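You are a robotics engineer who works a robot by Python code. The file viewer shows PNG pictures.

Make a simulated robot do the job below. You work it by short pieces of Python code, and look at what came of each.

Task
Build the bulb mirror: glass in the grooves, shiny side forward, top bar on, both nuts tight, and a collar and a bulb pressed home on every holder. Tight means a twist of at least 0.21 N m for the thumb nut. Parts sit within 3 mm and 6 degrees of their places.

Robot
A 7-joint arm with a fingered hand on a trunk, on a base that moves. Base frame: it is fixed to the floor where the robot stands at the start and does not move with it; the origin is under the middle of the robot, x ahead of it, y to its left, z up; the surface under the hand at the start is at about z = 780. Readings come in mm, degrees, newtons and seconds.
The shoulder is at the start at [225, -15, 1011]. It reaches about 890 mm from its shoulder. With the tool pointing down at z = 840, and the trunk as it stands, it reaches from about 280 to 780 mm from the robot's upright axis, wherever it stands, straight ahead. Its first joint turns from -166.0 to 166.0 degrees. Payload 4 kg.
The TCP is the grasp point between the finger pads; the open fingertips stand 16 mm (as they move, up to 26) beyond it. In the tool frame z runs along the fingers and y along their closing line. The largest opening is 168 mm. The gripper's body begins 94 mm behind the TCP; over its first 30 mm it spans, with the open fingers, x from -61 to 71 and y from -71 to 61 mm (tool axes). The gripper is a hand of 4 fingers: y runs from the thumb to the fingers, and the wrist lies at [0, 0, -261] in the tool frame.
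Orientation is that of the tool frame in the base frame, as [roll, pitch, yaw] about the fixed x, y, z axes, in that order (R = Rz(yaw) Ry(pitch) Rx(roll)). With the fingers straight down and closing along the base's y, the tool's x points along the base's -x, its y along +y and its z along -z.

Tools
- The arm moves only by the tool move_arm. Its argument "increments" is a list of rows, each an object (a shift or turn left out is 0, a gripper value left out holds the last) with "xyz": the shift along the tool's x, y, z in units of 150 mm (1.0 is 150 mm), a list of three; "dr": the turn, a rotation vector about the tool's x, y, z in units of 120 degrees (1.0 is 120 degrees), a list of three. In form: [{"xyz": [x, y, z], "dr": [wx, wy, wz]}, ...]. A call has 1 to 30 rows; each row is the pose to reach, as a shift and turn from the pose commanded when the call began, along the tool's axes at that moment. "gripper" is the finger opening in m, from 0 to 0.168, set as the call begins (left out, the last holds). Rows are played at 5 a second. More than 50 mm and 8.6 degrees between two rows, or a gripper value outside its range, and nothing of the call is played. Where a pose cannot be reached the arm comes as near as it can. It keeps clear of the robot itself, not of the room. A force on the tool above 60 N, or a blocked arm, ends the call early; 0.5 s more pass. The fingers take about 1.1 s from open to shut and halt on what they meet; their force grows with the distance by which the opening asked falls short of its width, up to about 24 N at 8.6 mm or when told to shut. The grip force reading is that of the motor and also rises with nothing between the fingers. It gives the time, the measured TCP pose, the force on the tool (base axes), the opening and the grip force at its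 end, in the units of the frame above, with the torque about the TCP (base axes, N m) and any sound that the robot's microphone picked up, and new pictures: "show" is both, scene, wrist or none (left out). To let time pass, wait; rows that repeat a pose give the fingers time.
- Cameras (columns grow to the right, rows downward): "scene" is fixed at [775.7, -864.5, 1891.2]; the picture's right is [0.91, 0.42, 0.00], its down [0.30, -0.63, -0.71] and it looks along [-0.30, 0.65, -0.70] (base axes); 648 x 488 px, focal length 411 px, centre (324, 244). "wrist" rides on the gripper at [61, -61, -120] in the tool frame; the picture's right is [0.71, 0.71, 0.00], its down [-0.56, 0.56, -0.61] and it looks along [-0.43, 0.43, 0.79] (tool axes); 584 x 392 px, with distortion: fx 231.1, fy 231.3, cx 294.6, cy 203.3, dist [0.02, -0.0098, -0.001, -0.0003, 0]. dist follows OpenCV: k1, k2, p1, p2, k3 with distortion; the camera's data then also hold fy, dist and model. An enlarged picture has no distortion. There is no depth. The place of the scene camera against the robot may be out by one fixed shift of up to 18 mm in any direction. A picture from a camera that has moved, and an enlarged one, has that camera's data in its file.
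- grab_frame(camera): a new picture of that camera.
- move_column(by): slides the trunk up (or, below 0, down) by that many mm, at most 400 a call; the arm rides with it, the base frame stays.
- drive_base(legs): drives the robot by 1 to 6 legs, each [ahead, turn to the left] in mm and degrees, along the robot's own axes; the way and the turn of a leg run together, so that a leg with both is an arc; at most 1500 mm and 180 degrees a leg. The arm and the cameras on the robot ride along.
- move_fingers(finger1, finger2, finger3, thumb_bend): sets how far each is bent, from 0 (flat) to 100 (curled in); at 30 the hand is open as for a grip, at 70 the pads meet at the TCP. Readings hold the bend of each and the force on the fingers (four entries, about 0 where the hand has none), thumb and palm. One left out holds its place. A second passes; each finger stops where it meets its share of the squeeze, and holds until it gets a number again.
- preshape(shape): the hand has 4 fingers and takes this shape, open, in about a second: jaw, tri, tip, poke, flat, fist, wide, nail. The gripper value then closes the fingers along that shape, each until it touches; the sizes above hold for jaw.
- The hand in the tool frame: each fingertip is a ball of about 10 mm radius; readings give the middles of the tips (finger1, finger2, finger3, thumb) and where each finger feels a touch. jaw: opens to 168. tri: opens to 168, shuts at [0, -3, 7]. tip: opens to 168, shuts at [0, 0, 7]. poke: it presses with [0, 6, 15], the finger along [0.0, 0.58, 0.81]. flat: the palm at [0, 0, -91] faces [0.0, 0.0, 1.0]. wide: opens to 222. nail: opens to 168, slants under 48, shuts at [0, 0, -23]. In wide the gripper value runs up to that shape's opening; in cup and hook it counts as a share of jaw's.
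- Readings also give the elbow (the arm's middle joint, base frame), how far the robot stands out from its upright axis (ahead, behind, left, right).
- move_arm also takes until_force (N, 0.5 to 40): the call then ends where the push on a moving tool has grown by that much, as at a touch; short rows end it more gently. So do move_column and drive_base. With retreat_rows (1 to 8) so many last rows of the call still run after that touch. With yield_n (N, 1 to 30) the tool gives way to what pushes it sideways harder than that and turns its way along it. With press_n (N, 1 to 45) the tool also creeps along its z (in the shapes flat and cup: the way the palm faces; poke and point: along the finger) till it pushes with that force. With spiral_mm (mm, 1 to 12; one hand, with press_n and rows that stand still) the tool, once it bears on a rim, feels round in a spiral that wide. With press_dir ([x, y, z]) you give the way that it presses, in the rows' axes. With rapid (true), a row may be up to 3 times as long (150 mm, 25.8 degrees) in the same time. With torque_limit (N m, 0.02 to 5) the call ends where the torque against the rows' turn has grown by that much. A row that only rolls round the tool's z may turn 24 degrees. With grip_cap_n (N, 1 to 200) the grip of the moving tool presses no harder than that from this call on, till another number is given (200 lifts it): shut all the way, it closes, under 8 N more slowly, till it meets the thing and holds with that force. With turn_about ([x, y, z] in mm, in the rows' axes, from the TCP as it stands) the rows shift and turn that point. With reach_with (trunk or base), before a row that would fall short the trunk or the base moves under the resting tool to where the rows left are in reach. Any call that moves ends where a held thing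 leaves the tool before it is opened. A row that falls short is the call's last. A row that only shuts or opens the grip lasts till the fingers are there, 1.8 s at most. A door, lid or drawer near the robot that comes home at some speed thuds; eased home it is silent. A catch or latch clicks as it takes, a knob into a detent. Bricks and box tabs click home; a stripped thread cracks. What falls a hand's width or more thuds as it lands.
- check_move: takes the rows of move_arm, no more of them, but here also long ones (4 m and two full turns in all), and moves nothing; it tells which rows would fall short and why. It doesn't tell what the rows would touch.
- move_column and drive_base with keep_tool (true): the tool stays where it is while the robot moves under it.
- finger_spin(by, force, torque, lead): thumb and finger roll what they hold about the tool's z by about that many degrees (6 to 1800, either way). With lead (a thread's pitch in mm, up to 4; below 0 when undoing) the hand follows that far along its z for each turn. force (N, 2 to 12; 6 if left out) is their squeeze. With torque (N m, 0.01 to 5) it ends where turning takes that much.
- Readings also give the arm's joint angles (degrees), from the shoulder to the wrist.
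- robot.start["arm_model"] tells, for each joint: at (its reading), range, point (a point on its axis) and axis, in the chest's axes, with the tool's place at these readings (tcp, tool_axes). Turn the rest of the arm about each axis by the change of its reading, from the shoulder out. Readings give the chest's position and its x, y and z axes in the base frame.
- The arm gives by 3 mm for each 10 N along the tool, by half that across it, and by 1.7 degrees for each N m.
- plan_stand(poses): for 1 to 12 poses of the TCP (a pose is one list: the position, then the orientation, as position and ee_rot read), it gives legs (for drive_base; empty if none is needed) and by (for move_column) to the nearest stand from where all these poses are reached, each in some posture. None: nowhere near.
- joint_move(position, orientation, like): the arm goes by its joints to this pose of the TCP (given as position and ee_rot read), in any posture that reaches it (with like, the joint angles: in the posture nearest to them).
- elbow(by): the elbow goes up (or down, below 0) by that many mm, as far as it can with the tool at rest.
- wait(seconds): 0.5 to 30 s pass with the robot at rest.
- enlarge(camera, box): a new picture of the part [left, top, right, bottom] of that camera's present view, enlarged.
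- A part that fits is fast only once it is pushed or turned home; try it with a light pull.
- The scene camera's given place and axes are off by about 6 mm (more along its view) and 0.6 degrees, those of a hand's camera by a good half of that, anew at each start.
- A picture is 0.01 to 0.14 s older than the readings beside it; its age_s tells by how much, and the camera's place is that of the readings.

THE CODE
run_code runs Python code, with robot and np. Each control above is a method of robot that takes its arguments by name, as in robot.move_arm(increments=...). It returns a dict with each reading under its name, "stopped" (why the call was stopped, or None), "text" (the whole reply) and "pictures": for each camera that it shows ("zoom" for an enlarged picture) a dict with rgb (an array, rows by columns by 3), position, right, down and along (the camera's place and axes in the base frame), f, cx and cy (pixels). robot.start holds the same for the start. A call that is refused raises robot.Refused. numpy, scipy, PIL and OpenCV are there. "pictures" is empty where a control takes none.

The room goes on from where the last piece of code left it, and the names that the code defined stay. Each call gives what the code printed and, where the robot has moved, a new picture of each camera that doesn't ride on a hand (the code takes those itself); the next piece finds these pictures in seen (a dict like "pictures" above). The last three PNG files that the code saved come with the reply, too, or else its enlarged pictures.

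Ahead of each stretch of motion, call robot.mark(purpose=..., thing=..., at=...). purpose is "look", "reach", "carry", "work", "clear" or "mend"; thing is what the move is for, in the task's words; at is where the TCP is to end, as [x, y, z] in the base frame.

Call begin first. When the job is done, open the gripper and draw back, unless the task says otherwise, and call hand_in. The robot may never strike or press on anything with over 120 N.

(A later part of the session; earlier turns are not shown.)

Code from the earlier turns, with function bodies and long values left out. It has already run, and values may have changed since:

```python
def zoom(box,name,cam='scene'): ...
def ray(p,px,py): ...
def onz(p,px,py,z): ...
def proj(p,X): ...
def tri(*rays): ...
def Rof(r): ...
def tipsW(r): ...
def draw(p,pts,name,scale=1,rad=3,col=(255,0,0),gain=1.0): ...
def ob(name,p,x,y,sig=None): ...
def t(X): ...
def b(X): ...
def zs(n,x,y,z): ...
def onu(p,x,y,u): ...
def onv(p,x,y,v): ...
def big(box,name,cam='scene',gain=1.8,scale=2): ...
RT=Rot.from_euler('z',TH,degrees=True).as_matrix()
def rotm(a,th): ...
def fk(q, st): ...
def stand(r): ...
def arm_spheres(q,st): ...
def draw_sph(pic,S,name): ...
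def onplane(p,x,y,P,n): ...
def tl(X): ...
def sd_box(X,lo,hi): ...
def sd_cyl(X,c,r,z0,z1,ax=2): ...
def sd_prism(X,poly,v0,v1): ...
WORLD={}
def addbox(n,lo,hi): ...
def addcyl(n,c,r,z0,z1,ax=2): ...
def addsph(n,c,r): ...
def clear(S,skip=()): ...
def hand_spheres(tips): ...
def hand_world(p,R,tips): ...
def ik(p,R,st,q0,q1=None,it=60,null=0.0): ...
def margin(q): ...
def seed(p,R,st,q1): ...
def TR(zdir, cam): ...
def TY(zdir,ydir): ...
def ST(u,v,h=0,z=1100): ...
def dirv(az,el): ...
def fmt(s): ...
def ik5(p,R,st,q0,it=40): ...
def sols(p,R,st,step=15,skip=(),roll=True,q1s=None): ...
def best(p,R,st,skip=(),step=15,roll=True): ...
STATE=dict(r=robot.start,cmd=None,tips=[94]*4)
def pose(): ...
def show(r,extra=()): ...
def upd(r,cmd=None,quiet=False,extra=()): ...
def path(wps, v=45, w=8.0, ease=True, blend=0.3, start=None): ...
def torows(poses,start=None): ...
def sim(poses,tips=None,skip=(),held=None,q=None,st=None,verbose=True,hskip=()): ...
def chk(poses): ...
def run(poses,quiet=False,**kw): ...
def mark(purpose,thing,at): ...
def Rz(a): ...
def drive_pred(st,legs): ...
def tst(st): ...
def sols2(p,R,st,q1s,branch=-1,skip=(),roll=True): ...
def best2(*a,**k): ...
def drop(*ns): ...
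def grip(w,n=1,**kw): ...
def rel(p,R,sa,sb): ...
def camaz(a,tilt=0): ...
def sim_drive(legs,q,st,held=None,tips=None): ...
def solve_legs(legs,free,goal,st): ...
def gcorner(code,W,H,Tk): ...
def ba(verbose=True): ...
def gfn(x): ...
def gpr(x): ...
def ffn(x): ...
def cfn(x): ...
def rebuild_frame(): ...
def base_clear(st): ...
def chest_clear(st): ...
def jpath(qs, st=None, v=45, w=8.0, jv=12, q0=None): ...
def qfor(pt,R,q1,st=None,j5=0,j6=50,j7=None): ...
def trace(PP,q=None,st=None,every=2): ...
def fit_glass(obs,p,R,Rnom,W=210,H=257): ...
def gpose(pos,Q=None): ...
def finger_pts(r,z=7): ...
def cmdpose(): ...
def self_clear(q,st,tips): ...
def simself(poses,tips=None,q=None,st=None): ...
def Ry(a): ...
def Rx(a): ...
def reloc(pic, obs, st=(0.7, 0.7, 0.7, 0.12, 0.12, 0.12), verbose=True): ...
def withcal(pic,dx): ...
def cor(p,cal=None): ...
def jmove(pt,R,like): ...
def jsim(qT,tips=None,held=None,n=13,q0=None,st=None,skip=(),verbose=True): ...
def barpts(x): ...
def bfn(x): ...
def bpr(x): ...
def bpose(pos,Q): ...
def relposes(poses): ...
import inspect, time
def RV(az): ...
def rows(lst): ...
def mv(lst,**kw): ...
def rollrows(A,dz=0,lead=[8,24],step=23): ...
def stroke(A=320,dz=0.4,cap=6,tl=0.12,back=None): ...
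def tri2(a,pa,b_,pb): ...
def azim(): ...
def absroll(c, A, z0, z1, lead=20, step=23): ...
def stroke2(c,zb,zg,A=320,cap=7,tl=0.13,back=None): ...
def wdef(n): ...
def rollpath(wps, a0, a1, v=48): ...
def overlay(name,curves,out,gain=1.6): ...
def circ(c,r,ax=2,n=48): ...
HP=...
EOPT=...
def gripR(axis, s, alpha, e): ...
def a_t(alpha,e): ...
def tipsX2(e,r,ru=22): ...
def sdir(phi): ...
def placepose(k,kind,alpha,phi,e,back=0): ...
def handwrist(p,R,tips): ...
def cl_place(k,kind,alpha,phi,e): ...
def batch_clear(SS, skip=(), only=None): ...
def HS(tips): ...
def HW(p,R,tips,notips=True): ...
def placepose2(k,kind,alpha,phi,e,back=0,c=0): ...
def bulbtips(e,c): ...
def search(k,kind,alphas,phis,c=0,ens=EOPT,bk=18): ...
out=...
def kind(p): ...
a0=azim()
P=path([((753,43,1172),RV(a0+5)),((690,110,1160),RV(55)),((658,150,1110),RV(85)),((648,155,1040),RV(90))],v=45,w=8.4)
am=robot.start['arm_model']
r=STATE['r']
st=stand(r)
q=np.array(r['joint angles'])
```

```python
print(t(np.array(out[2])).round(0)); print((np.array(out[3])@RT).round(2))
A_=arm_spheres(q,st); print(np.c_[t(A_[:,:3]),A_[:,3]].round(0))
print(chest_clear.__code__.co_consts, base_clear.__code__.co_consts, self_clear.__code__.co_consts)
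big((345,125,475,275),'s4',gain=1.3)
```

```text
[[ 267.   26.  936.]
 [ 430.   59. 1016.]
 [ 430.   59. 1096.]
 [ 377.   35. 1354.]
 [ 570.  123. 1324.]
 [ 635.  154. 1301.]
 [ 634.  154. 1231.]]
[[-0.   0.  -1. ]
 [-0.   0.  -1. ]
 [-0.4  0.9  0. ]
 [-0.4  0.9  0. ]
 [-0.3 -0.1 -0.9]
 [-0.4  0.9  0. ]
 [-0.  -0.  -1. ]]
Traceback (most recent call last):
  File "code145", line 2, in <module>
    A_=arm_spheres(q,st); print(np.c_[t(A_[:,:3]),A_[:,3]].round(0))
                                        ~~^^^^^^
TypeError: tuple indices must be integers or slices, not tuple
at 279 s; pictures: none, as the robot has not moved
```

```python
A_=arm_spheres(q,st); print(type(A_),[type(a) for a in A_])
A0=np.array(A_[0]); print(np.c_[t(A0[:,:3]),A0[:,3]].round(0))
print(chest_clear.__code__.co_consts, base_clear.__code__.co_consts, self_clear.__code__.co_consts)
big((345,125,475,275),'s4',gain=1.3)
```

```text
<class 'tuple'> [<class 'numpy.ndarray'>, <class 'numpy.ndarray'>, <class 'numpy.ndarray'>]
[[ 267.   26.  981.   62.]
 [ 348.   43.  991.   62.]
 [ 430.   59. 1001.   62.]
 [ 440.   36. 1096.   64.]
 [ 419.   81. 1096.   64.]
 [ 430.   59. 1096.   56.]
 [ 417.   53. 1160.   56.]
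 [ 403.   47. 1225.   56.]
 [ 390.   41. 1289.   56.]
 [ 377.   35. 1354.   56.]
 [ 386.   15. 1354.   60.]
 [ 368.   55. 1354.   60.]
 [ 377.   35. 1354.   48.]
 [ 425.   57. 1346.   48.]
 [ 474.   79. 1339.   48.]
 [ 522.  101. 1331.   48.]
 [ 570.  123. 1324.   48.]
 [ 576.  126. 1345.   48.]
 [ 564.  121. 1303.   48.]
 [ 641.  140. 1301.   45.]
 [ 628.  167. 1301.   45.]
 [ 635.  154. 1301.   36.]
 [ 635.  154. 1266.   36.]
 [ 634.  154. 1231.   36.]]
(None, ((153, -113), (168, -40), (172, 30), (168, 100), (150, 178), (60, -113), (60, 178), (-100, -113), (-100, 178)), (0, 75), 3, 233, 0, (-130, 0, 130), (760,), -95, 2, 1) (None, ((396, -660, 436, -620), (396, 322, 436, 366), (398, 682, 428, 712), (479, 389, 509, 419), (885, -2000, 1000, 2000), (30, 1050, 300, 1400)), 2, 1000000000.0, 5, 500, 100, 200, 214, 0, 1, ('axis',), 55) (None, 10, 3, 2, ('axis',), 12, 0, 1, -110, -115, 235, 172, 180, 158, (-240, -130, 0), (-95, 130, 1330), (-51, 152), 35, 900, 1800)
at 279 s; pictures: s4.png
```

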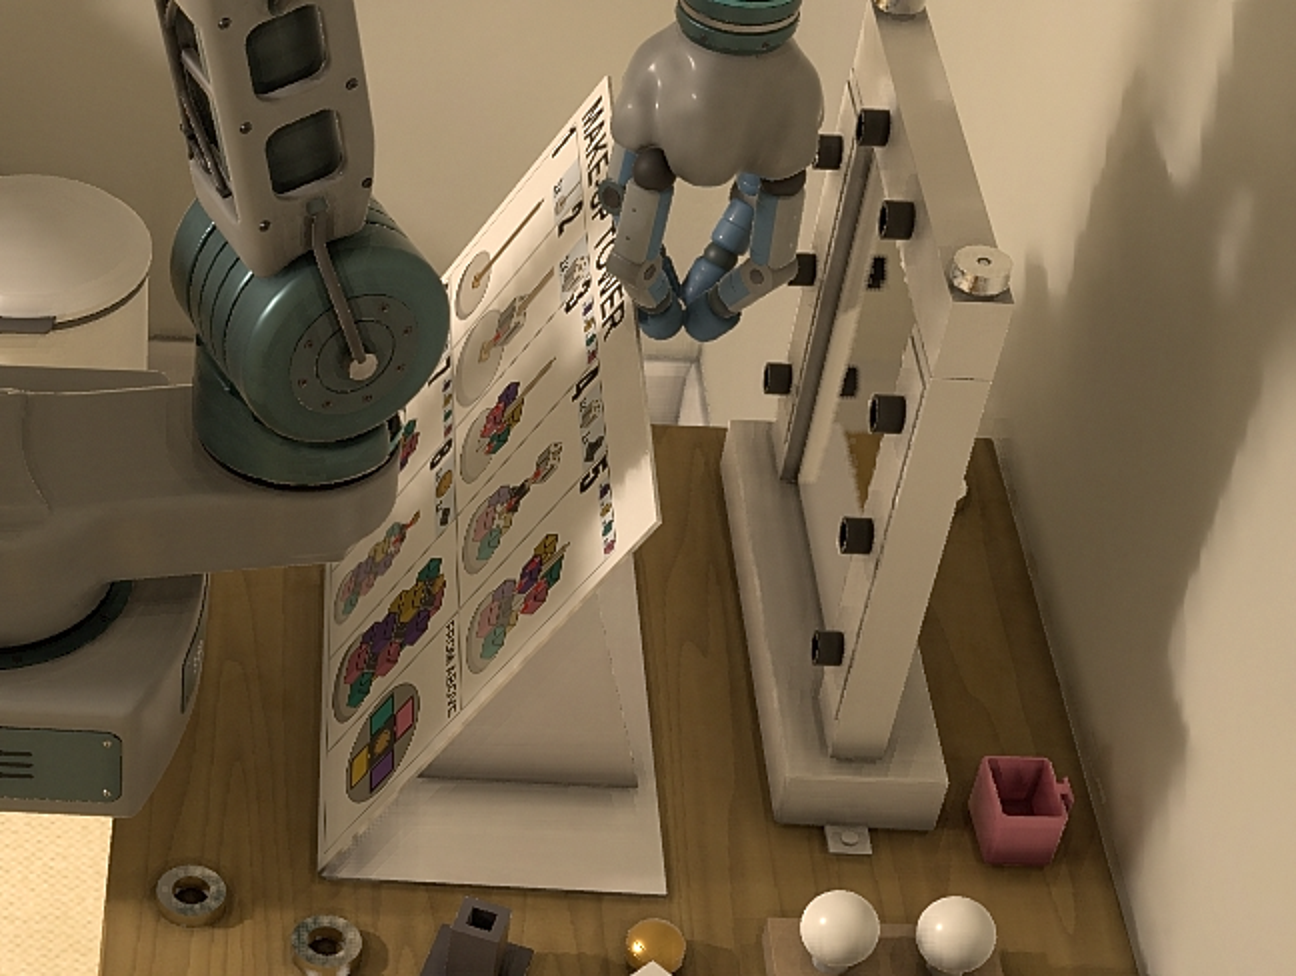

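```python
CARD0={n:WORLD[n] for n in ('card','gusR','gusL','cbase')}
CC=np.array([610.,164.])   # middle of the top edge at home
def setcard(top,yaw=0):
    c,s_=np.cos(np.radians(yaw)),np.sin(np.radians(yaw)); top=np.array(top,float)
    def tf(X):
        X=np.atleast_2d(X); d=X[:,:2]-top
        return np.c_[CC[0]+c*d[:,0]+s_*d[:,1],CC[1]-s_*d[:,0]+c*d[:,1],X[:,2]]
    for n,f in CARD0.items(): WORLD[n]=(lambda X,f=f:f(tf(X)))
    STATE['card']=(top,yaw)
print([zs('s4',*px) for px in [(666,893,783),(319,870,783),(661,521,1043),(609,76,1043)]])
print([zs('s3',*px) for px in [(671,895,783),(668,521,1043),(612,76,1043)]])
st=stand(STATE['r']); q=np.array(STATE['r']['joint angles'])
print(self_clear(q,st,[12]*4), chest_clear(st), base_clear(st))
t0=time.time(); x=qfor((640,365,797),RV(90),-50,st); print(x,time.time()-t0)
t0=time.time(); x=ik(b(np.array([640,365,797.])),RV(90),st,q,q1=-50); print(x,time.time()-t0)
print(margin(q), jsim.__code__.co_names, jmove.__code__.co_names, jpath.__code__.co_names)
```

```text
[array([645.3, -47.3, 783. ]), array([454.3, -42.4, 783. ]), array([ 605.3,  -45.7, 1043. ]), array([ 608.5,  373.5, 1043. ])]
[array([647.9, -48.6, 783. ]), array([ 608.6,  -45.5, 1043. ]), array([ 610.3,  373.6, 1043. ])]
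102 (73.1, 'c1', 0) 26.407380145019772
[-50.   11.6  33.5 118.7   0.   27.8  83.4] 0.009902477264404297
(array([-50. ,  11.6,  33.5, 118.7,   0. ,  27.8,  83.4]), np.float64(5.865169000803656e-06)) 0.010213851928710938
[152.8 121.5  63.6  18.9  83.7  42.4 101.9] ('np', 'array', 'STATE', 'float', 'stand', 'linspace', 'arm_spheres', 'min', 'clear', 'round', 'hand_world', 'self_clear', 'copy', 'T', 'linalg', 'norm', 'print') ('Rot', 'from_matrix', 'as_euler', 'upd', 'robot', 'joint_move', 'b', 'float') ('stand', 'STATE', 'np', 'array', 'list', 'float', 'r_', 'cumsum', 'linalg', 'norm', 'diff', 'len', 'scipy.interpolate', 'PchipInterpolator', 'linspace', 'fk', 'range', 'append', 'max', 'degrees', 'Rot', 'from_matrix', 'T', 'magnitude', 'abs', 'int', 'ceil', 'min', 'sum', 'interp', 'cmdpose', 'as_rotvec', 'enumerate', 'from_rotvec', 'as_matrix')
at 279 s; pictures: none, as the robot has not moved
```

```python
from scipy.spatial.transform import Rotation as Rot
def RH(roll): # tool along +u; roll 0 = camera up, positive toward +v
    a=np.radians(roll); return TR((1,0,0),(0,np.sin(a),np.cos(a)))
def armS(q,st):
    return np.array(arm_spheres(q,st)[0])
def postures(pt,R,st,tips,skip=(),q1s=range(-120,141,10),seeds=((0,50),(0,-40))):
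    out=[]; p=b(np.array(pt,float))
    hc=clear(hand_world(p,R,tips),skip=skip)[0]
    for q1 in q1s:
        for j5,j6 in seeds:
            try: q=qfor(pt,R,q1,st,j5,j6)
            except Exception: q=None
            if q is None: continue
            pp,RR=fk(q,st)[:2]
            if np.linalg.norm(pp-p)>1 or Rot.from_matrix(RR.T@R).magnitude()>0.01: continue
            ac=clear(armS(q,st))[0]; sc=self_clear(q,st,tips); m=margin(q).min()
            out.append(dict(q=q,arm=ac,self=sc,m=m,hand=hc,score=min(ac[0],sc,2.5*m,60)+0.05*m)); break
    return sorted(out,key=lambda o:-o['score'])
def pf(o): return 'q%s arm %.0f %s self %.0f marg %.0f hand %.0f %s'%(np.round(o['q']).astype(int).tolist(),o['arm'][0],o['arm'][1],o['self'],o['m'],o['hand'][0],o['hand'][1])
setcard((515,342),0)
for stn in ((210,-200),(160,-200)):
    st=ST(*stn,0,1095); print('stand',stn,base_clear(st),chest_clear(st))
    for k in ('R1','R3','T1','T2'):
        for u in (719,665):
            o=postures((u,*HP[k]),RH(0),st,[27]*4,skip=('h'+k,'postR','bar'))
            print(k,u,len(o),pf(o[0]) if o else None)
    for n,pt in (('c7',(836.3,-610.5,798)),('c6',(742.9,-609,798)),('b13',(784.6,-283.8,829))):
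        o=postures(pt,RV(180),st,[27]*4,skip=(n,'table')); print(n,len(o),pf(o[0]) if o else None)
```

```text
lution 0.8808
qfor: no solution 0.8808
qfor: no solution 1.0945
qfor: no solution 1.0945
qfor: no solution 0.8921
qfor: no solution 0.8921
qfor: no solution 1.0699
qfor: no solution 1.0699
qfor: no solution 1.2529
qfor: no solution 1.2529
qfor: no solution 1.2502
qfor: no solution 1.2502
qfor: no solution 1.0224
qfor: no solution 1.0224
R3 665 1 q[-120, 83, 45, 127, 79, -52, -149] arm 46 card self 92 marg 5 hand 36 card
qfor: no solution 0.021
qfor: no solution 0.021
qfor: no solution 0.0469
qfor: no solution 0.0469
qfor: no solution 0.0656
qfor: no solution 0.0656
qfor: no solution 0.0803
qfor: no solution 0.0803
qfor: no solution 0.0922
qfor: no solution 0.0922
qfor: no solution 0.1006
qfor: no solution 0.1006
qfor: no solution 0.1036
qfor: no solution 0.1036
qfor: no solution 0.0993
qfor: no solution 0.0993
qfor: no solution 0.0866
qfor: no solution 0.0866
qfor: no solution 0.0647
qfor: no solution 0.0647
qfor: no solution 0.0335
qfor: no solution 0.0335
qfor: no solution 0.2355
qfor: no solution 0.2355
qfor: no solution 0.563
qfor: no solution 0.563
qfor: no solution 0.8611
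qfor: no solution 0.9316
qfor: no solution 1.1565
qfor: no solution 1.1565
qfor: no solution 1.4228
qfor: no solution 1.4228
qfor: no solution 1.458
qfor: no solution 1.458
qfor: no solution 1.6728
qfor: no solution 1.6728
qfor: no solution 1.5573
qfor: no solution 1.5573
qfor: no solution 1.2537
qfor: no solution 1.2537
T1 719 7 q[-90, 40, 30, 128, 72, -37, -163] arm 24 card self 173 marg 9 hand 15 glass
qfor: no solution 0.0309
qfor: no solution 0.0309
qfor: no solution 0.066
qfor: no solution 0.065
qfor: no solution 0.0875
qfor: no solution 0.0875
qfor: no solution 0.102
qfor: no solution 0.102
qfor: no solution 0.1162
qfor: no solution 0.1162
qfor: no solution 0.1331
qfor: no solution 0.1331
qfor: no solution 0.1512
qfor: no solution 0.1512
qfor: no solution 0.1669
qfor: no solution 0.1669
qfor: no solution 0.177
qfor: no solution 0.177
qfor: no solution 0.1792
qfor: no solution 0.1792
qfor: no solution 0.172
qfor: no solution 0.172
qfor: no solution 0.1551
qfor: no solution 0.1551
qfor: no solution 0.1284
qfor: no solution 0.1284
qfor: no solution 0.1908
qfor: no solution 0.1908
qfor: no solution 0.4947
qfor: no solution 0.4947
qfor: no solution 0.7966
qfor: no solution 0.7966
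qfor: no solution 1.0838
qfor: no solution 1.0838
qfor: no solution 1.3444
qfor: no solution 1.3444
qfor: no solution 1.5627
qfor: no solution 1.5627
qfor: no solution 1.4944
qfor: no solution 1.4944
qfor: no solution 1.5645
qfor: no solution 1.5645
qfor: no solution 1.2905
qfor: no solution 1.2905
qfor: no solution 0.9848
qfor: no solution 0.9848
T1 665 4 q[-110, 59, 31, 125, 72, -35, -165] arm 33 card self 123 marg 7 hand 16 card
qfor: no solution 0.0212
qfor: no solution 0.0212
qfor: no solution 0.0484
qfor: no solution 0.0484
qfor: no solution 0.0706
qfor: no solution 0.0706
qfor: no solution 0.0877
qfor: no solution 0.0877
qfor: no solution 0.0988
qfor: no solution 0.0988
qfor: no solution 0.1025
qfor: no solution 0.1025
qfor: no solution 0.0977
qfor: no solution 0.0977
qfor: no solution 0.0832
qfor: no solution 0.0832
qfor: no solution 0.1295
qfor: no solution 0.1295
qfor: no solution 0.2452
qfor: no solution 0.2425
qfor: no solution 0.3684
qfor: no solution 0.3646
qfor: no solution 0.545
qfor: no solution 0.545
qfor: no solution 0.8282
qfor: no solution 0.8382
qfor: no solution 1.1366
qfor: no solution 1.1453
qfor: no solution 1.4429
qfor: no solution 1.4429
qfor: no solution 1.741
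qfor: no solution 1.741
qfor: no solution 1.8401
qfor: no solution 1.8401
qfor: no solution 1.9381
qfor: no solution 1.9381
qfor: no solution 1.6057
qfor: no solution 1.605
qfor: no solution 1.2711
qfor: no solution 1.2683
T2 719 7 q[-80, 16, 36, 115, 77, -23, -166] arm 24 card self 200 marg 6 hand 15 glass
qfor: no solution 0.0343
qfor: no solution 0.0343
qfor: no solution 0.0681
qfor: no solution 0.0681
qfor: no solution 0.0975
qfor: no solution 0.0975
qfor: no solution 0.124
qfor: no solution 0.124
qfor: no solution 0.1479
qfor: no solution 0.1479
qfor: no solution 0.1682
qfor: no solution 0.1682
qfor: no solution 0.1832
qfor: no solution 0.1832
qfor: no solution 0.1912
qfor: no solution 0.1912
qfor: no solution 0.1907
qfor: no solution 0.1907
qfor: no solution 0.1811
qfor: no solution 0.1811
qfor: no solution 0.1826
qfor: no solution 0.1813
qfor: no solution 0.2398
qfor: no solution 0.2443
qfor: no solution 0.4056
qfor: no solution 0.4086
qfor: no solution 0.6837
qfor: no solution 0.6927
qfor: no solution 1.003
qfor: no solution 1.003
qfor: no solution 1.3113
qfor: no solution 1.3117
qfor: no solution 1.6103
qfor: no solution 1.6103
qfor: no solution 1.8798
qfor: no solution 1.8798
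qfor: no solution 1.882
qfor: no solution 1.882
qfor: no solution 1.6841
qfor: no solution 1.6841
qfor: no solution 1.3432
qfor: no solution 1.3418
qfor: no solution 1.0104
qfor: no solution 1.0053
T2 665 5 q[-100, 37, 36, 115, 76, -23, -167] arm 33 card self 159 marg 5 hand 16 card
qfor: no solution 2.1062
qfor: no solution 2.0988
qfor: no solution 1.822
qfor: no solution 1.8935
qfor: no solution 1.6006
qfor: no solution 1.5905
qfor: no solution 1.4573
qfor: no solution 1.4568
qfor: no solution 1.3441
qfor: no solution 1.3576
qfor: no solution 1.2184
qfor: no solution 1.2319
qfor: no solution 1.0871
qfor: no solution 1.0955
qfor: no solution 0.9436
qfor: no solution 0.9528
qfor: no solution 0.8113
qfor: no solution 0.8114
qfor: no solution 0.6555
qfor: no solution 0.6838
qfor: no solution 0.5196
qfor: no solution 0.5277
qfor: no solution 0.3938
qfor: no solution 0.4107
qfor: no solution 0.2874
qfor: no solution 0.2938
qfor: no solution 0.215
qfor: no solution 0.2006
qfor: no solution 0.1606
qfor: no solution 0.1424
qfor: no solution 0.1352
qfor: no solution 0.1508
qfor: no solution 0.1391
qfor: no solution 0.1261
qfor: no solution 0.1722
qfor: no solution 0.1581
qfor: no solution 0.2336
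qfor: no solution 0.2219
qfor: no solution 0.3585
qfor: no solution 0.3249
qfor: no solution 0.4256
qfor: no solution 0.4426
qfor: no solution 0.5566
qfor: no solution 0.6017
qfor: no solution 0.6937
qfor: no solution 0.7158
qfor: no solution 0.8363
qfor: no solution 0.8478
qfor: no solution 0.9828
qfor: no solution 0.9913
qfor: no solution 1.1233
qfor: no solution 1.1327
qfor: no solution 1.253
qfor: no solution 1.2667
c7 0 None
qfor: no solution 1.9062
qfor: no solution 1.9064
qfor: no solution 1.6188
qfor: no solution 1.615
qfor: no solution 1.3426
qfor: no solution 1.3885
qfor: no solution 1.1368
qfor: no solution 1.144
qfor: no solution 1.0747
qfor: no solution 1.0301
qfor: no solution 0.9005
qfor: no solution 0.9108
qfor: no solution 0.7714
qfor: no solution 0.7859
qfor: no solution 0.6389
qfor: no solution 0.6649
qfor: no solution 0.4892
qfor: no solution 0.506
qfor: no solution 0.3448
qfor: no solution 0.3618
qfor: no solution 0.2225
qfor: no solution 0.2041
qfor: no solution 0.0972
qfor: no solution 0.118
qfor: no solution 0.1426
qfor: no solution 0.1234
qfor: no solution 0.2632
qfor: no solution 0.263
qfor: no solution 0.4079
qfor: no solution 0.4184
qfor: no solution 0.5474
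qfor: no solution 0.5953
qfor: no solution 0.689
qfor: no solution 0.7114
qfor: no solution 0.8247
qfor: no solution 0.8351
c6 9 q[40, -3, 60, 66, 0, 54, -82] arm 71 pole self 242 marg 58 hand 11 marble
qfor: no solution 0.7312
qfor: no solution 0.7579
qfor: no solution 0.567
qfor: no solution 0.6092
qfor: no solution 0.4703
qfor: no solution 0.4564
qfor: no solution 0.3476
qfor: no solution 0.3245
qfor: no solution 0.2104
qfor: no solution 0.2462
qfor: no solution 0.0444
qfor: no solution 0.0444
qfor: no solution 0.1152
qfor: no solution 0.0972
qfor: no solution 0.3225
qfor: no solution 0.2292
qfor: no solution 0.3696
qfor: no solution 0.4063
qfor: no solution 0.5045
qfor: no solution 0.4978
qfor: no solution 0.6418
qfor: no solution 0.6366
qfor: no solution 0.7838
qfor: no solution 0.776
b13 15 q[50, -55, 47, 83, 0, 50, -40] arm 71 wall self 246 marg 64 hand 13 b12
at 279 s; pictures: none, as the robot has not moved
```

```python
import math
QLIM=np.array(robot.start['arm_model']['range'])
def aik(p,R,st,q1,sg=1):
    h=math.radians(st[2]); ch,sh=math.cos(h),math.sin(h)
    Rc=np.array([[ch,-sh,0],[sh,ch,0],[0,0,1.]])
    pc=Rc.T@(p-np.array([st[0],st[1],st[3]])); d=Rc.T@R[:,2]
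    a=math.radians(-q1); S=np.array([60+166*math.cos(a),166*math.sin(a),0.1])
    W=pc-260.8*d-S; P=W*(1-70/np.linalg.norm(W)); L1,L2=264.7,214.5
    for it in range(40):
        r=math.hypot(P[0],P[1]); D=math.hypot(r,P[2]); Dc=min(D,L1+L2-1e-3)
        if Dc<60: return None
        g=math.atan2(r,P[2]); a1=g-math.acos((L1*L1+Dc*Dc-L2*L2)/(2*L1*Dc)); a2=g+math.acos((L2*L2+Dc*Dc-L1*L1)/(2*L2*Dc))
        f=a2+math.radians(9.67); er=np.array([P[0]/r,P[1]/r,0]); ez=np.array([0,0,1.])
        l0=math.sin(f)*er+math.cos(f)*ez; a5=math.cos(f)*er-math.sin(f)*ez
        l=d-a5*(d@a5); n=np.linalg.norm(l)
        if n<1e-6: return None
        l=sg*l/n; Pn=W-74.9*l; dl=np.linalg.norm(Pn-P); P=P+0.7*(Pn-P)
        if dl<0.02: break
    if dl>0.5 or D>L1+L2: return None
    q3=math.degrees(a1)-7.82; q4=math.degrees(f)-q3
    q2=(-math.degrees(math.atan2(er[1],er[0]))-q1+180)%360-180
    q5=math.degrees(math.atan2(np.cross(l0,l)@a5,l0@l)); q6=math.degrees(math.atan2(d@a5,d@l))
    q=np.array([q1,q2,q3,q4,q5,q6,0.])
    if np.any(q<QLIM[:,0]) or np.any(q>QLIM[:,1]): return None
    R0=fk(q,st)[1]; M=R0.T@R; q[6]=math.degrees(math.atan2(M[1,0],M[0,0]))
    return q
st=stand(STATE['r']); p,R=pose(); print(aik(p,R,st,STATE['r']['joint angles'][0]),STATE['r']['joint angles'])
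def postures(pt,R,st,tips,skip=(),q1s=range(-120,141,10),j7=True,askip=()):
    out=[]; p=b(np.array(pt,float)); hc=None
    for q1 in q1s:
        for sg in (1,-1):
            q=aik(p,R,st,q1,sg)
            if q is None: continue
            mg=margin(q); m=mg.min() if j7 else mg[:6].min()
            if m<1: continue
            if hc is None: hc=clear(hand_world(p,R,tips),skip=skip)[0]
            ac=clear(armS(q,st),skip=askip)[0]; sc=self_clear(q,st,tips)
            out.append(dict(q=q,arm=ac,self=sc,m=m,hand=hc,score=min(ac[0],sc,2.5*m,50)+0.05*m))
    return sorted(out,key=lambda o:-o['score'])
t0=time.time()
for stn in ((210,-200),(130,-200),(210,-120),(120,26),(50,26)):
    st=ST(*stn,0,1095); print('stand',stn,base_clear(st),chest_clear(st))
    for k in ('R1','R3','T1','T2'):
        for u in (719,665):
            o=postures((u,*HP[k]),RH(0),st,[27]*4,skip=('h'+k,'postR','bar'),j7=False)
            print(' ',k,u,len(o),pf(o[0]) if o else None)
    for n,pt in (('c7',(836.3,-610.5,798)),('c6',(742.9,-609,798)),('b13',(784.6,-283.8,829))):
        o=postures(pt,RV(180),st,[27]*4,skip=(n,'table'),j7=False); print(' ',n,len(o),pf(o[0]) if o else None)
print(time.time()-t0)
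```

```text
[-11.2 -13.4 -20.1 127.9  -0.7  72.4  70.4] [-11.2, -13.5, -20.4, 128.1, -0.3, 72.6, 70.1]
stand (210, -200) 151.0 (41.0, 'y1', 2)
  R1 719 4 q[-110, 100, 72, 116, -49, -103, 87] arm 27 card self 25 marg 12 hand 15 glass
  R1 665 8 q[-60, -42, 95, 140, 80, 7, -80] arm 21 card self 8 marg 4 hand 40 table
  R3 719 1 q[-120, 83, 44, 126, 77, -52, -151] arm 30 card self 94 marg 7 hand 15 glass
  R3 665 1 q[-120, 111, 42, 139, -79, -100, 56] arm 47 card self 69 marg 5 hand 36 card
  T1 719 4 q[-120, 73, 33, 117, 65, -36, -173] arm 24 card self 106 marg 19 hand 15 glass
  T1 665 2 q[-120, 64, 31, 128, 76, -31, -160] arm 33 card self 93 marg 8 hand 16 card
  T2 719 4 q[-120, 64, 42, 99, 67, -26, -179] arm 24 card self 130 marg 17 hand 15 glass
  T2 665 3 q[-120, 56, 39, 109, 75, -22, -170] arm 33 card self 116 marg 9 hand 16 card
  c7 4 q[50, -18, 73, 39, 0, 67, -77] arm 13 wall self 219 marg 37 hand 9 wall
  c6 11 q[30, 15, 52, 81, 0, 47, -90] arm 72 pole self 249 marg 66 hand 11 marble
  b13 19 q[-50, 77, 47, 83, 0, 50, -72] arm 66 wall self 246 marg 58 hand 13 b12
stand (130, -200) 161.3145857310598 (79.6, 'y1', 2)
  R1 719 5 q[-90, 84, 73, 112, -52, -98, 83] arm 27 card self 97 marg 17 hand 15 glass
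  R1 665 4 q[-110, 103, 75, 109, -60, -98, 75] arm 26 card self 43 marg 17 hand 40 table
  R3 719 5 q[-100, 70, 43, 122, 65, -57, -164] arm 34 card self 150 marg 19 hand 15 glass
  R3 665 2 q[-120, 87, 44, 120, 67, -54, -163] arm 47 card self 112 marg 17 hand 36 card
  T1 719 9 q[-120, 83, 40, 98, 48, -37, 169] arm 24 card self 132 marg 36 hand 15 glass
  T1 665 5 q[-120, 76, 35, 111, 60, -37, -179] arm 33 card self 114 marg 24 hand 16 card
  T2 719 8 q[-120, 74, 50, 80, 53, -26, 166] arm 24 card self 155 marg 31 hand 15 glass
  T2 665 5 q[-120, 68, 44, 93, 63, -27, 176] arm 33 card self 137 marg 21 hand 16 card
  c7 0 None
  c6 6 q[40, -5, 66, 53, 0, 61, -80] arm 71 pole self 235 marg 51 hand 11 marble
  b13 13 q[-20, 38, 48, 82, 0, 50, -63] arm 68 wall self 246 marg 65 hand 13 b12
stand (210, -120) 173.0 (41.3, 'y1', 0)
  R1 719 9 q[-100, 99, 67, 128, -5, -105, 130] arm 24 card self 29 marg 10 hand 15 glass
  R1 665 8 q[-120, 117, 67, 127, -13, -105, 122] arm 18 card self -23 marg 10 hand 40 table
  R3 719 1 q[-120, 98, 43, 132, 76, -67, -150] arm 13 card self 70 marg 8 hand 15 glass
  R3 665 0 None
  T1 719 3 q[-120, 85, 27, 129, 60, -48, -173] arm 24 card self 87 marg 18 hand 15 glass
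  T1 665 1 q[-120, 75, 26, 141, 77, -44, -153] arm 33 card self 80 marg 6 hand 16 card
  T2 719 4 q[-120, 72, 34, 116, 66, -35, -173] arm 24 card self 107 marg 18 hand 15 glass
  T2 665 2 q[-120, 63, 31, 127, 76, -31, -161] arm 33 card self 94 marg 8 hand 16 card
  c7 0 None
  c6 7 q[50, -5, 64, 57, 0, 59, -90] arm 72 pole self 237 marg 54 hand 11 marble
  b13 17 q[70, -69, 47, 83, 0, 50, -46] arm 72 wall self 246 marg 64 hand 13 b12
stand (120, 26) 56.80339887498948 (91.3, 'table', 4)
  R1 719 3 q[-60, 77, 72, 124, 47, -113, 179] arm -22 card self 117 marg 2 hand 15 glass
  R1 665 4 q[-90, 107, 75, 115, 61, -110, -166] arm -31 card self 67 marg 5 hand 40 table
  R3 719 3 q[-90, 130, 45, 121, -74, -48, 66] arm 42 card self 105 marg 5 hand 15 glass
  R3 665 1 q[-80, 97, 42, 141, 79, -107, -146] arm 13 card self 97 marg 5 hand 36 card
  T1 719 8 q[-100, 117, 24, 126, -30, -56, 109] arm 24 card self 133 marg 18 hand 15 glass
  T1 665 4 q[-100, 125, 20, 139, -52, -58, 88] arm 33 card self 117 marg 8 hand 16 card
  T2 719 7 q[-110, 99, 26, 120, 19, -54, 150] arm 24 card self 119 marg 27 hand 15 glass
  T2 665 3 q[-120, 103, 24, 126, 30, -56, 161] arm 33 card self 80 marg 21 hand 16 card
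  c7 0 None
  c6 0 None
  b13 7 q[30, -4, 60, 59, 0, 61, -71] arm 66 wall self 230 marg 54 hand 13 b12
stand (50, 26) 112.45148551147582 (139.3, 'table', 4)
  R1 719 18 q[-90, 122, 81, 82, -66, -54, 74] arm 29 card self 118 marg 13 hand 15 glass
  R1 665 4 q[-50, 65, 71, 128, 39, -114, 172] arm -10 card self 115 marg 1 hand 40 table
  R3 719 11 q[-80, 114, 45, 112, -60, -50, 82] arm 39 card self 165 marg 21 hand 15 glass
  R3 665 7 q[-90, 127, 45, 117, -69, -49, 72] arm 46 card self 120 marg 8 hand 36 card
  T1 719 15 q[-90, 104, 29, 115, -22, -52, 117] arm 24 card self 182 marg 31 hand 15 glass
  T1 665 9 q[-100, 115, 25, 122, -26, -54, 113] arm 33 card self 141 marg 20 hand 16 card
  T2 719 20 q[-100, 93, 32, 109, 11, -50, 143] arm 24 card self 169 marg 38 hand 15 glass
  T2 665 9 q[-110, 100, 28, 115, 16, -53, 148] arm 33 card self 127 marg 32 hand 16 card
  c7 0 None
  c6 0 None
  b13 0 None
5.092634439468384
at 279 s; pictures: none, as the robot has not moved
```

```python
NEAR=('card','gusR','gusL','table','y1','p1','sp3','hub3','rack2')
def armcl(q,st,only=None):
    S=armS(q,st); X=t(S[:,:3]); bst=(1e9,None)
    for n in (only or WORLD):
        d=(WORLD[n](X)-S[:,3]).min()
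        if d<bst[0]: bst=(d,n)
    return bst
def lane(k,st,us=(665,719),q1s=range(-130,131,10),only=NEAR):
    bst=(-99,None)
    for q1 in q1s:
        for sg in (1,-1):
            sc=1e9; qs=[]
            for u in us:
                q=aik(b(np.array([u,*HP[k]])),RH(0),st,q1,sg)
                if q is None: sc=-99; break
                qs.append(q)
            if sc<0: continue
            m=min(min(margin(q)[:6].min(),abs(90-abs(q[5]))) for q in qs)
            if 2.5*m<bst[0]: continue
            sc=min(2.5*m,min(min(armcl(q,st,only)[0]+15,self_clear(q,st,[27]*4)) for q in qs))
            if sc>bst[0]: bst=(sc,np.round(qs[-1]).astype(int).tolist())
    return bst
def pickm(pt,st):
    bst=-99
    for q1 in range(-130,141,10):
        q=aik(b(np.array(pt,float)),RV(180),st,q1,1)
        if q is not None: bst=max(bst,min(margin(q)[:6].min(),q[3]-15))
    return bst
t0=time.time()
for z in (1095,1020):
  for v in (-260,-190,-120,-50,26):
    for u in (20,60,100,140):
        st=ST(u,v,0,z)
        setcard((515,342),0); a=[lane(k,st)[0] for k in ('R1','R2','R3','T1','T2')]
        setcard((490,25),-90); l=[lane(k,st)[0] for k in ('L1','L2','L3','T2')]
        pk=[pickm(x,st) for x in ((784.6,-104.6,829),(784.6,-283.8,829),(742.7,-362,798),(742.9,-609,798),(383,-69,798))]
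        print(z,v,u,'R/T',np.round(a).astype(int),'L',np.round(l).astype(int),'picks',np.round(pk).astype(int))
print(time.time()-t0)
```

```text
1095 -260 20 R/T [33 35 46 39 39] L [-99 -99 -99  74] picks [-99  26  48 -99  31]
1095 -260 60 R/T [27 35 46 39 39] L [-99 -99  34  69] picks [42 51 65 14 25]
1095 -260 100 R/T [ 9 35 46 39 39] L [-99  10  31  63] picks [60 65 63 43 21]
1095 -260 140 R/T [ 2 29 46 39 39] L [-99  12  26  57] picks [64 64 66 59 17]
1095 -190 20 R/T [34 34 46 39 39] L [29 51 68 91] picks [ 21  20  40 -99  27]
1095 -190 60 R/T [21 34 45 39 39] L [34 46 63 84] picks [ 49  48  59 -99  19]
1095 -190 100 R/T [17 35 46 39 39] L [30 42 58 76] picks [ 64  64  65 -99  14]
1095 -190 140 R/T [14 20 46 39 39] L [26 38 52 59] picks [64 64 65 39 10]
1095 -120 20 R/T [33 32 46 39 39] L [ 45  76  82 106] picks [ 26 -99  25 -99  24]
1095 -120 60 R/T [30 32 45 39 39] L [50 69 75 96] picks [ 51  41  49 -99  16]
1095 -120 100 R/T [ 9 33 45 39 39] L [47 61 67 85] picks [ 65  60  65 -99  11]
1095 -120 140 R/T [ 3 15 45 39 39] L [41 42 50 65] picks [ 64  65  65 -99   4]
1095 -50 20 R/T [38 35 50 39 39] L [ 56  88 101 109] picks [ 24 -99 -99 -99  21]
1095 -50 60 R/T [12 18 37 39 39] L [55 82 85 91] picks [ 50  27  32 -99  17]
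1095 -50 100 R/T [  8 -99  17  39  39] L [54 58 70 83] picks [ 65  50  52 -99  10]
1095 -50 140 R/T [  2 -99 -99  39  39] L [29 34 49 75] picks [ 65  64  66 -99   4]
1095 26 20 R/T [24 26 40 39 39] L [ 57  89 102  79] picks [ 11 -99 -99 -99  24]
1095 26 60 R/T [-21 -13  15  39  39] L [56 74 95 72] picks [ 45 -99 -99 -99  18]
1095 26 100 R/T [-26 -25 -99  33  39] L [49 58 75 65] picks [ 63  32  29 -99  13]
1095 26 140 R/T [-25 -99 -99  10  39] L [15 24 37 37] picks [ 64  53  49 -99   8]
1020 -260 20 R/T [34 35 46 39 39] L [-99 -99   9  68] picks [-99  21  48 -99  31]
1020 -260 60 R/T [25 35 46 39 39] L [-99   4  19  67] picks [39 47 58 14 25]
1020 -260 100 R/T [11 35 46 39 39] L [-18   7  20  62] picks [52 55 60 43 21]
1020 -260 140 R/T [-2 36 46 39 39] L [-14   5  13  56] picks [58 58 59 56 17]
1020 -190 20 R/T [34 34 45 39 39] L [39 56 72 92] picks [ 15  14  40 -99  27]
1020 -190 60 R/T [23 34 45 39 39] L [44 51 70 87] picks [ 46  46  56 -99  19]
1020 -190 100 R/T [16 34 45 39 39] L [38 47 64 79] picks [ 54  54  61 -99  14]
1020 -190 140 R/T [ 8 33 45 39 39] L [28 42 50 71] picks [58 58 61 39 10]
1020 -120 20 R/T [33 32 46 39 39] L [ 57  82  91 118] picks [ 22 -99  24 -99  24]
1020 -120 60 R/T [32 32 46 39 39] L [ 57  75  84 108] picks [ 48  38  49 -99  16]
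1020 -120 100 R/T [16 32 45 39 39] L [55 67 76 86] picks [ 55  51  58 -99  11]
1020 -120 140 R/T [-9 33 39 38 39] L [42 49 60 68] picks [ 57  58  61 -99   4]
1020 -50 20 R/T [39 35 47 39 39] L [ 58 101 110 108] picks [ 19 -99 -99 -99  21]
1020 -50 60 R/T [16 34 44 39 39] L [57 85 95 92] picks [ 47  22  32 -99  17]
1020 -50 100 R/T [-99  11  31  39  39] L [55 69 85 68] picks [ 54  47  52 -99  10]
1020 -50 140 R/T [-99 -99  11  13  39] L [33 47 66 44] picks [ 58  54  59 -99   4]
1020 26 20 R/T [26 37 49 39 39] L [ 59 100 112  85] picks [-99 -99 -99 -99  24]
1020 26 60 R/T [-5 15 34 39 39] L [57 95 93 77] picks [ 42 -99 -99 -99  18]
1020 26 100 R/T [-25 -99  16  38  39] L [54 79 85 46] picks [ 53  29  29 -99  13]
1020 26 140 R/T [-24 -99 -99  16  14] L [23 49 56 14] picks [ 58  48  49 -99   8]
30.420016288757324
at 279 s; pictures: none, as the robot has not moved
```

```python
def rz(a): a=np.radians(a); return np.array([[np.cos(a),-np.sin(a),0],[np.sin(a),np.cos(a),0],[0,0,1]])
def cardgrip(top,yaw,gam,beta,cam,depth=16,lift=0):
    # table point and base rotation for a grip on the top edge; gam=30.6 is in the panel's plane
    g=np.radians(gam); be=np.radians(beta)
    dn=np.array([-np.sin(g),0,-np.cos(g)]); nrm=np.array([-np.cos(g),0,np.sin(g)])
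    d=np.cos(be)*dn+np.sin(be)*np.array([0,1,0.]); al=np.cross(nrm,d)
    c={'front':nrm,'back':-nrm,'a':al,'b':-al}[cam]
    M=rz(yaw); pt=np.array([top[0],top[1],1042+lift])+M@(np.array([-0.509,0,-0.861])*(depth+6.5)-6.5*d)
    return pt,TR(M@d,M@c)
def gm(pt,R,st):
    bst=(-99,None)
    for q1 in range(-130,131,10):
        for sg in (1,-1):
            q=aik(b(pt),R,st,q1,sg)
            if q is None: continue
            m=min(margin(q)[:6].min(),q[3]-15)
            if m>bst[0]: bst=(m,np.round(q).astype(int).tolist())
    return bst
for stn in ((220,-170),(130,-170),(50,-170)):
    st=ST(*stn,0,1100); print(stn)
    for gam in (30,15,0):
        for beta in (0,20,40):
            print('  ',gam,beta,[int(gm(*cardgrip(top,yaw,gam,beta,'front',lift=10),st)[0]) for top,yaw in (((610,164),0),((515,342),0),((500,150),0),((500,100),-45),((490,25),-90),((490,260),-90))])
```

```text
(220, -170)
   30 0 [6, -99, 11, 34, 17, 37]
   30 20 [11, 20, 26, 23, -99, 29]
   30 40 [21, 38, 30, 5, -99, 22]
   15 0 [37, -99, 40, 41, 22, 50]
   15 20 [38, 47, 40, 19, 5, 40]
   15 40 [38, 48, 29, 0, -99, 25]
   0 0 [43, 40, 42, 38, 27, 43]
   0 20 [46, 56, 28, 19, 17, 44]
   0 40 [36, 44, 19, 2, 3, 34]
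(130, -170)
   30 0 [1, -99, 7, 26, 30, 49]
   30 20 [-99, -99, 15, 36, 12, 37]
   30 40 [9, 27, 22, 19, -99, 28]
   15 0 [15, -99, 39, 45, 35, 56]
   15 20 [26, 34, 40, 33, 16, 45]
   15 40 [29, 46, 38, 17, 8, 34]
   0 0 [42, 36, 43, 43, 40, 42]
   0 20 [58, 60, 42, 31, 28, 54]
   0 40 [47, 51, 34, 12, 13, 42]
(50, -170)
   30 0 [-99, -99, 4, 15, 45, 60]
   30 20 [-99, -99, -99, 41, 27, 45]
   30 40 [-99, 13, 13, 32, 9, 35]
   15 0 [10, -99, 23, 42, 45, 55]
   15 20 [-99, -99, 31, 45, 28, 56]
   15 40 [17, 36, 31, 27, 16, 44]
   0 0 [37, 28, 43, 43, 43, 38]
   0 20 [50, 58, 55, 41, 35, 57]
   0 40 [39, 57, 45, 24, 24, 47]
at 279 s; pictures: none, as the robot has not moved
```

```python
C8=np.array([849.0,321.3]); addbox('tabL',(738,346,780),(767,373,787)); addbox('tabR',(738,-14,780),(767,12,787))
def x2pose(c,psi,alpha,e,h=12.5,zt=780.3):
    # tool leaning toward azimuth psi by alpha; two lower fingertips either side of c
    s=-np.array([np.cos(np.radians(psi)),np.sin(np.radians(psi)),0])
    R=gripR((0,0,-1),s,alpha,e); pt=26*e+np.array([0,0,6.5])+h*a_t(alpha,e)
    return t(b(np.array([c[0],c[1],zt]))-R@pt),R
st=stand(STATE['r'])
for cardpos in ((608,164),(545,342),(575,342)):
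    setcard(cardpos,0); print('card',cardpos)
    res=[]
    for psi in range(90,141,10):
        for alpha in (20,30,40,50):
            for en,e in EOPT.items():
                pt,R=x2pose(C8,psi,alpha,e); tips=tipsX2(e,42,10)
                H=HW(b(pt),R,tips); hc=clear(H[:45],skip=('c8','table'))[0]
                if hc[0]<0: continue
                o=postures(pt,R,st,tips,skip=('c8','table'),q1s=range(-70,-9,10))
                if o: res.append((min(hc[0]*2,o[0]['arm'][0],2*o[0]['m']),psi,alpha,en,hc,pf(o[0])))
    for x in sorted(res,key=lambda x:-x[0])[:6]: print('  ',x)
```

```text
card (608, 164)
card (545, 342)
card (575, 342)
at 279 s; pictures: none, as the robot has not moved
```

```python
setcard((545,342),0)
for psi in (90,105,120,135,150):
    for alpha in (20,30,40,50):
        row=[]
        for en,e in EOPT.items():
            pt,R=x2pose(C8,psi,alpha,e); tips=tipsX2(e,42,10)
            hc=clear(HW(b(pt),R,tips)[:45],skip=('c8','table'))[0]; row.append('%s %.0f %s/%d'%(en,*hc))
        o=postures(pt,R,st,tips,skip=('c8','table'),q1s=range(-70,-9,10),j7=False)
        print(psi,alpha,' | '.join(row),'||',pf(o[0]) if o else None)
```

```text
90 20 up -10 wall/23 | A -10 wall/13 | B -58 wall/43 | low -10 wall/3 || None
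90 30 up -10 wall/23 | A -10 wall/13 | B -58 wall/43 | low -10 wall/3 || None
90 40 up -10 wall/23 | A -10 wall/13 | B -58 wall/43 | low -10 wall/3 || None
90 50 up -10 wall/23 | A -10 wall/13 | B -58 wall/43 | low -10 wall/3 || None
105 20 up -13 fbase/14 | A -32 postL/43 | B -49 wall/43 | low -13 fbase/34 || q[-50, 17, 71, 48, 42, 61, 25] arm 0 bar self 215 marg 42 hand -13 fbase
105 30 up -14 fbase/14 | A -14 fbase/4 | B -43 wall/43 | low -14 fbase/34 || None
105 40 up -13 fbase/14 | A -13 fbase/4 | B -38 wall/43 | low -13 fbase/34 || None
105 50 up -11 fbase/14 | A -11 fbase/4 | B -32 wall/43 | low -11 fbase/34 || None
120 20 up -13 fbase/14 | A -29 postL/43 | B -35 wall/43 | low -13 fbase/34 || q[-60, 31, 68, 53, 35, 53, 15] arm 2 bar self 228 marg 49 hand -13 fbase
120 30 up -18 fbase/14 | A -28 postL/43 | B -23 wall/43 | low -18 fbase/34 || q[-40, -2, 67, 59, 49, 49, 18] arm 32 postL self 219 marg 35 hand -18 fbase
120 40 up -19 fbase/14 | A -19 fbase/4 | B -19 fbase/24 | low -19 fbase/34 || None
120 50 up -20 fbase/14 | A -20 fbase/4 | B -20 fbase/24 | low -20 fbase/34 || None
135 20 up -13 fbase/14 | A -13 fbase/4 | B -16 wall/43 | low -13 fbase/34 || q[-70, 45, 67, 54, 29, 48, 2] arm -5 postL self 237 marg 51 hand -13 fbase
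135 30 up -18 fbase/14 | A -27 postL/43 | B -18 fbase/24 | low -18 fbase/34 || q[-30, -15, 59, 76, 39, 38, 18] arm 11 postL self 237 marg 45 hand -18 fbase
135 40 up -20 fbase/14 | A -20 fbase/4 | B -20 fbase/24 | low -20 fbase/34 || q[-60, 20, 66, 69, 48, 31, 9] arm 30 postL self 232 marg 36 hand -20 fbase
135 50 up -26 fbase/13 | A -26 fbase/3 | B -26 fbase/23 | low -26 fbase/33 || q[-40, -13, 71, 68, 62, 30, 15] arm 17 card self 214 marg 22 hand -26 fbase
150 20 up -22 wall/43 | A -12 wall/23 | B -12 wall/3 | low -12 wall/13 || q[-70, 47, 62, 64, 21, 40, -7] arm -20 postL self 249 marg 56 hand -12 wall
150 30 up -14 fbase/14 | A -14 fbase/4 | B -14 fbase/24 | low -14 fbase/34 || q[-20, -27, 54, 85, 34, 29, 12] arm -12 postL self 248 marg 50 hand -14 fbase
150 40 up -17 fbase/13 | A -23 postL/44 | B -17 fbase/23 | low -17 fbase/33 || q[-70, 36, 59, 81, 37, 16, 1] arm 8 postL self 251 marg 47 hand -17 fbase
150 50 up -26 fbase/13 | A -26 fbase/3 | B -26 fbase/23 | low -26 fbase/33 || q[-50, 2, 60, 91, 50, 10, 15] arm 17 card self 240 marg 34 hand -26 fbase
at 279 s; pictures: none, as the robot has not moved
```

```python
def leanR(az,psi,alpha):
    ax=np.array([-np.sin(np.radians(psi)),np.cos(np.radians(psi)),0])
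    return RT@Rot.from_rotvec(np.radians(alpha)*ax).as_matrix()@RT.T@RV(az)
print(RT.T@leanR(90,90,10)[:,2])
setcard((608,164),0)
for ub in (207,250,290):
    st=ST(ub,26,0,1100); res=[]
    for c in ((815,370),(825,370),(835,370)):
        for alpha in (0,4,8):
            for psi in ((90,120,150) if alpha else (90,)):
                bh=max(((clear(HW(b(np.array([*c,798.5])),leanR(az,psi,alpha),[31]*4)[:45],skip=('c8','table'))[0],az) for az in range(60,181,15)),key=lambda x:x[0][0])
                o=postures((*c,798.5),leanR(bh[1],psi,alpha),st,[31]*4,skip=('c8','table'),q1s=range(-90,11,5),j7=False)
                if o: res.append((round(min(bh[0][0]*2,o[0]['arm'][0])),c,alpha,psi,bh,pf(o[0])))
    print(ub,chest_clear(st))
    for al in (0,4,8):
        for x in sorted([x for x in res if x[2]==al],key=lambda x:-x[0])[:2]: print('  ',x)
```

```text
[-0.  -0.2 -1. ]
207 (77.7, 'c1', 0)
   (-35, (825, 370), 0, 90, ((-0.2, 'fbase', 24), 60), 'q[-75, 55, 78, 30, 0, 71, 95] arm -35 postL self 213 marg 28 hand -0 fbase')
   (-36, (815, 370), 0, 90, ((1.4, 'fbase', 24), 135), 'q[-75, 55, 73, 41, 0, 66, 20] arm -36 postL self 228 marg 39 hand 1 fbase')
   (-7, (815, 370), 4, 120, ((1.6, 'fbase', 25), 135), 'q[-80, 57, 80, 28, 12, 71, 11] arm -7 postL self 201 marg 26 hand 2 fbase')
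   (-8, (815, 370), 4, 90, ((2.0, 'fbase', 25), 135), 'q[-75, 52, 77, 33, 11, 71, 13] arm -8 postL self 216 marg 31 hand 2 fbase')
   (8, (815, 370), 8, 90, ((3.8, 'fbase', 24), 60), 'q[-70, 42, 78, 32, 24, 72, 80] arm 15 bar self 216 marg 30 hand 4 fbase')
   (6, (825, 370), 8, 120, ((2.9, 'wall', 13), 135), 'q[-75, 49, 78, 31, 22, 68, 6] arm 16 postL self 213 marg 29 hand 3 wall')
250 (68.1, 'card', 4)
   (-35, (815, 370), 0, 90, ((1.4, 'fbase', 24), 135), 'q[-80, 59, 63, 60, 0, 57, 21] arm -35 postL self 239 marg 55 hand 1 fbase')
   (-35, (825, 370), 0, 90, ((-0.2, 'fbase', 24), 60), 'q[-75, 54, 62, 62, 0, 56, 96] arm -35 bar self 240 marg 56 hand -0 fbase')
   (-8, (815, 370), 4, 90, ((2.0, 'fbase', 25), 135), 'q[-90, 67, 76, 36, 11, 70, 13] arm -8 postL self 197 marg 34 hand 2 fbase')
   (-10, (825, 370), 4, 120, ((1.3, 'wall', 13), 135), 'q[-90, 68, 76, 36, 10, 68, 13] arm -10 postL self 197 marg 34 hand 1 wall')
   (8, (815, 370), 8, 90, ((3.8, 'fbase', 24), 60), 'q[-85, 59, 74, 39, 20, 69, 83] arm 13 bar self 211 marg 37 hand 4 fbase')
   (6, (825, 370), 8, 120, ((2.9, 'wall', 13), 135), 'q[-90, 64, 76, 35, 20, 67, 7] arm 15 postL self 197 marg 33 hand 3 wall')
290 (33.6, 'card', 4)
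   (-34, (815, 370), 0, 90, ((1.4, 'fbase', 24), 135), 'q[-90, 69, 60, 66, 0, 54, 21] arm -34 bar self 242 marg 58 hand 1 fbase')
   (-35, (825, 370), 0, 90, ((-0.2, 'fbase', 24), 60), 'q[-85, 64, 59, 68, 0, 53, 96] arm -35 bar self 243 marg 59 hand -0 fbase')
   (-13, (815, 370), 4, 90, ((2.0, 'fbase', 25), 135), 'q[-90, 66, 62, 62, 7, 57, 18] arm -13 bar self 238 marg 56 hand 2 fbase')
   (-14, (815, 370), 4, 120, ((1.6, 'fbase', 25), 135), 'q[-90, 66, 60, 67, 7, 53, 19] arm -14 postL self 243 marg 58 hand 2 fbase')
   (5, (815, 370), 8, 120, ((2.4, 'fbase', 24), 60), 'q[-90, 63, 60, 67, 13, 52, 92] arm 6 postL self 242 marg 58 hand 2 fbase')
   (4, (815, 370), 8, 90, ((3.8, 'fbase', 24), 60), 'q[-90, 63, 65, 58, 15, 60, 89] arm 4 bar self 233 marg 53 hand 4 fbase')
at 279 s; pictures: none, as the robot has not moved
```

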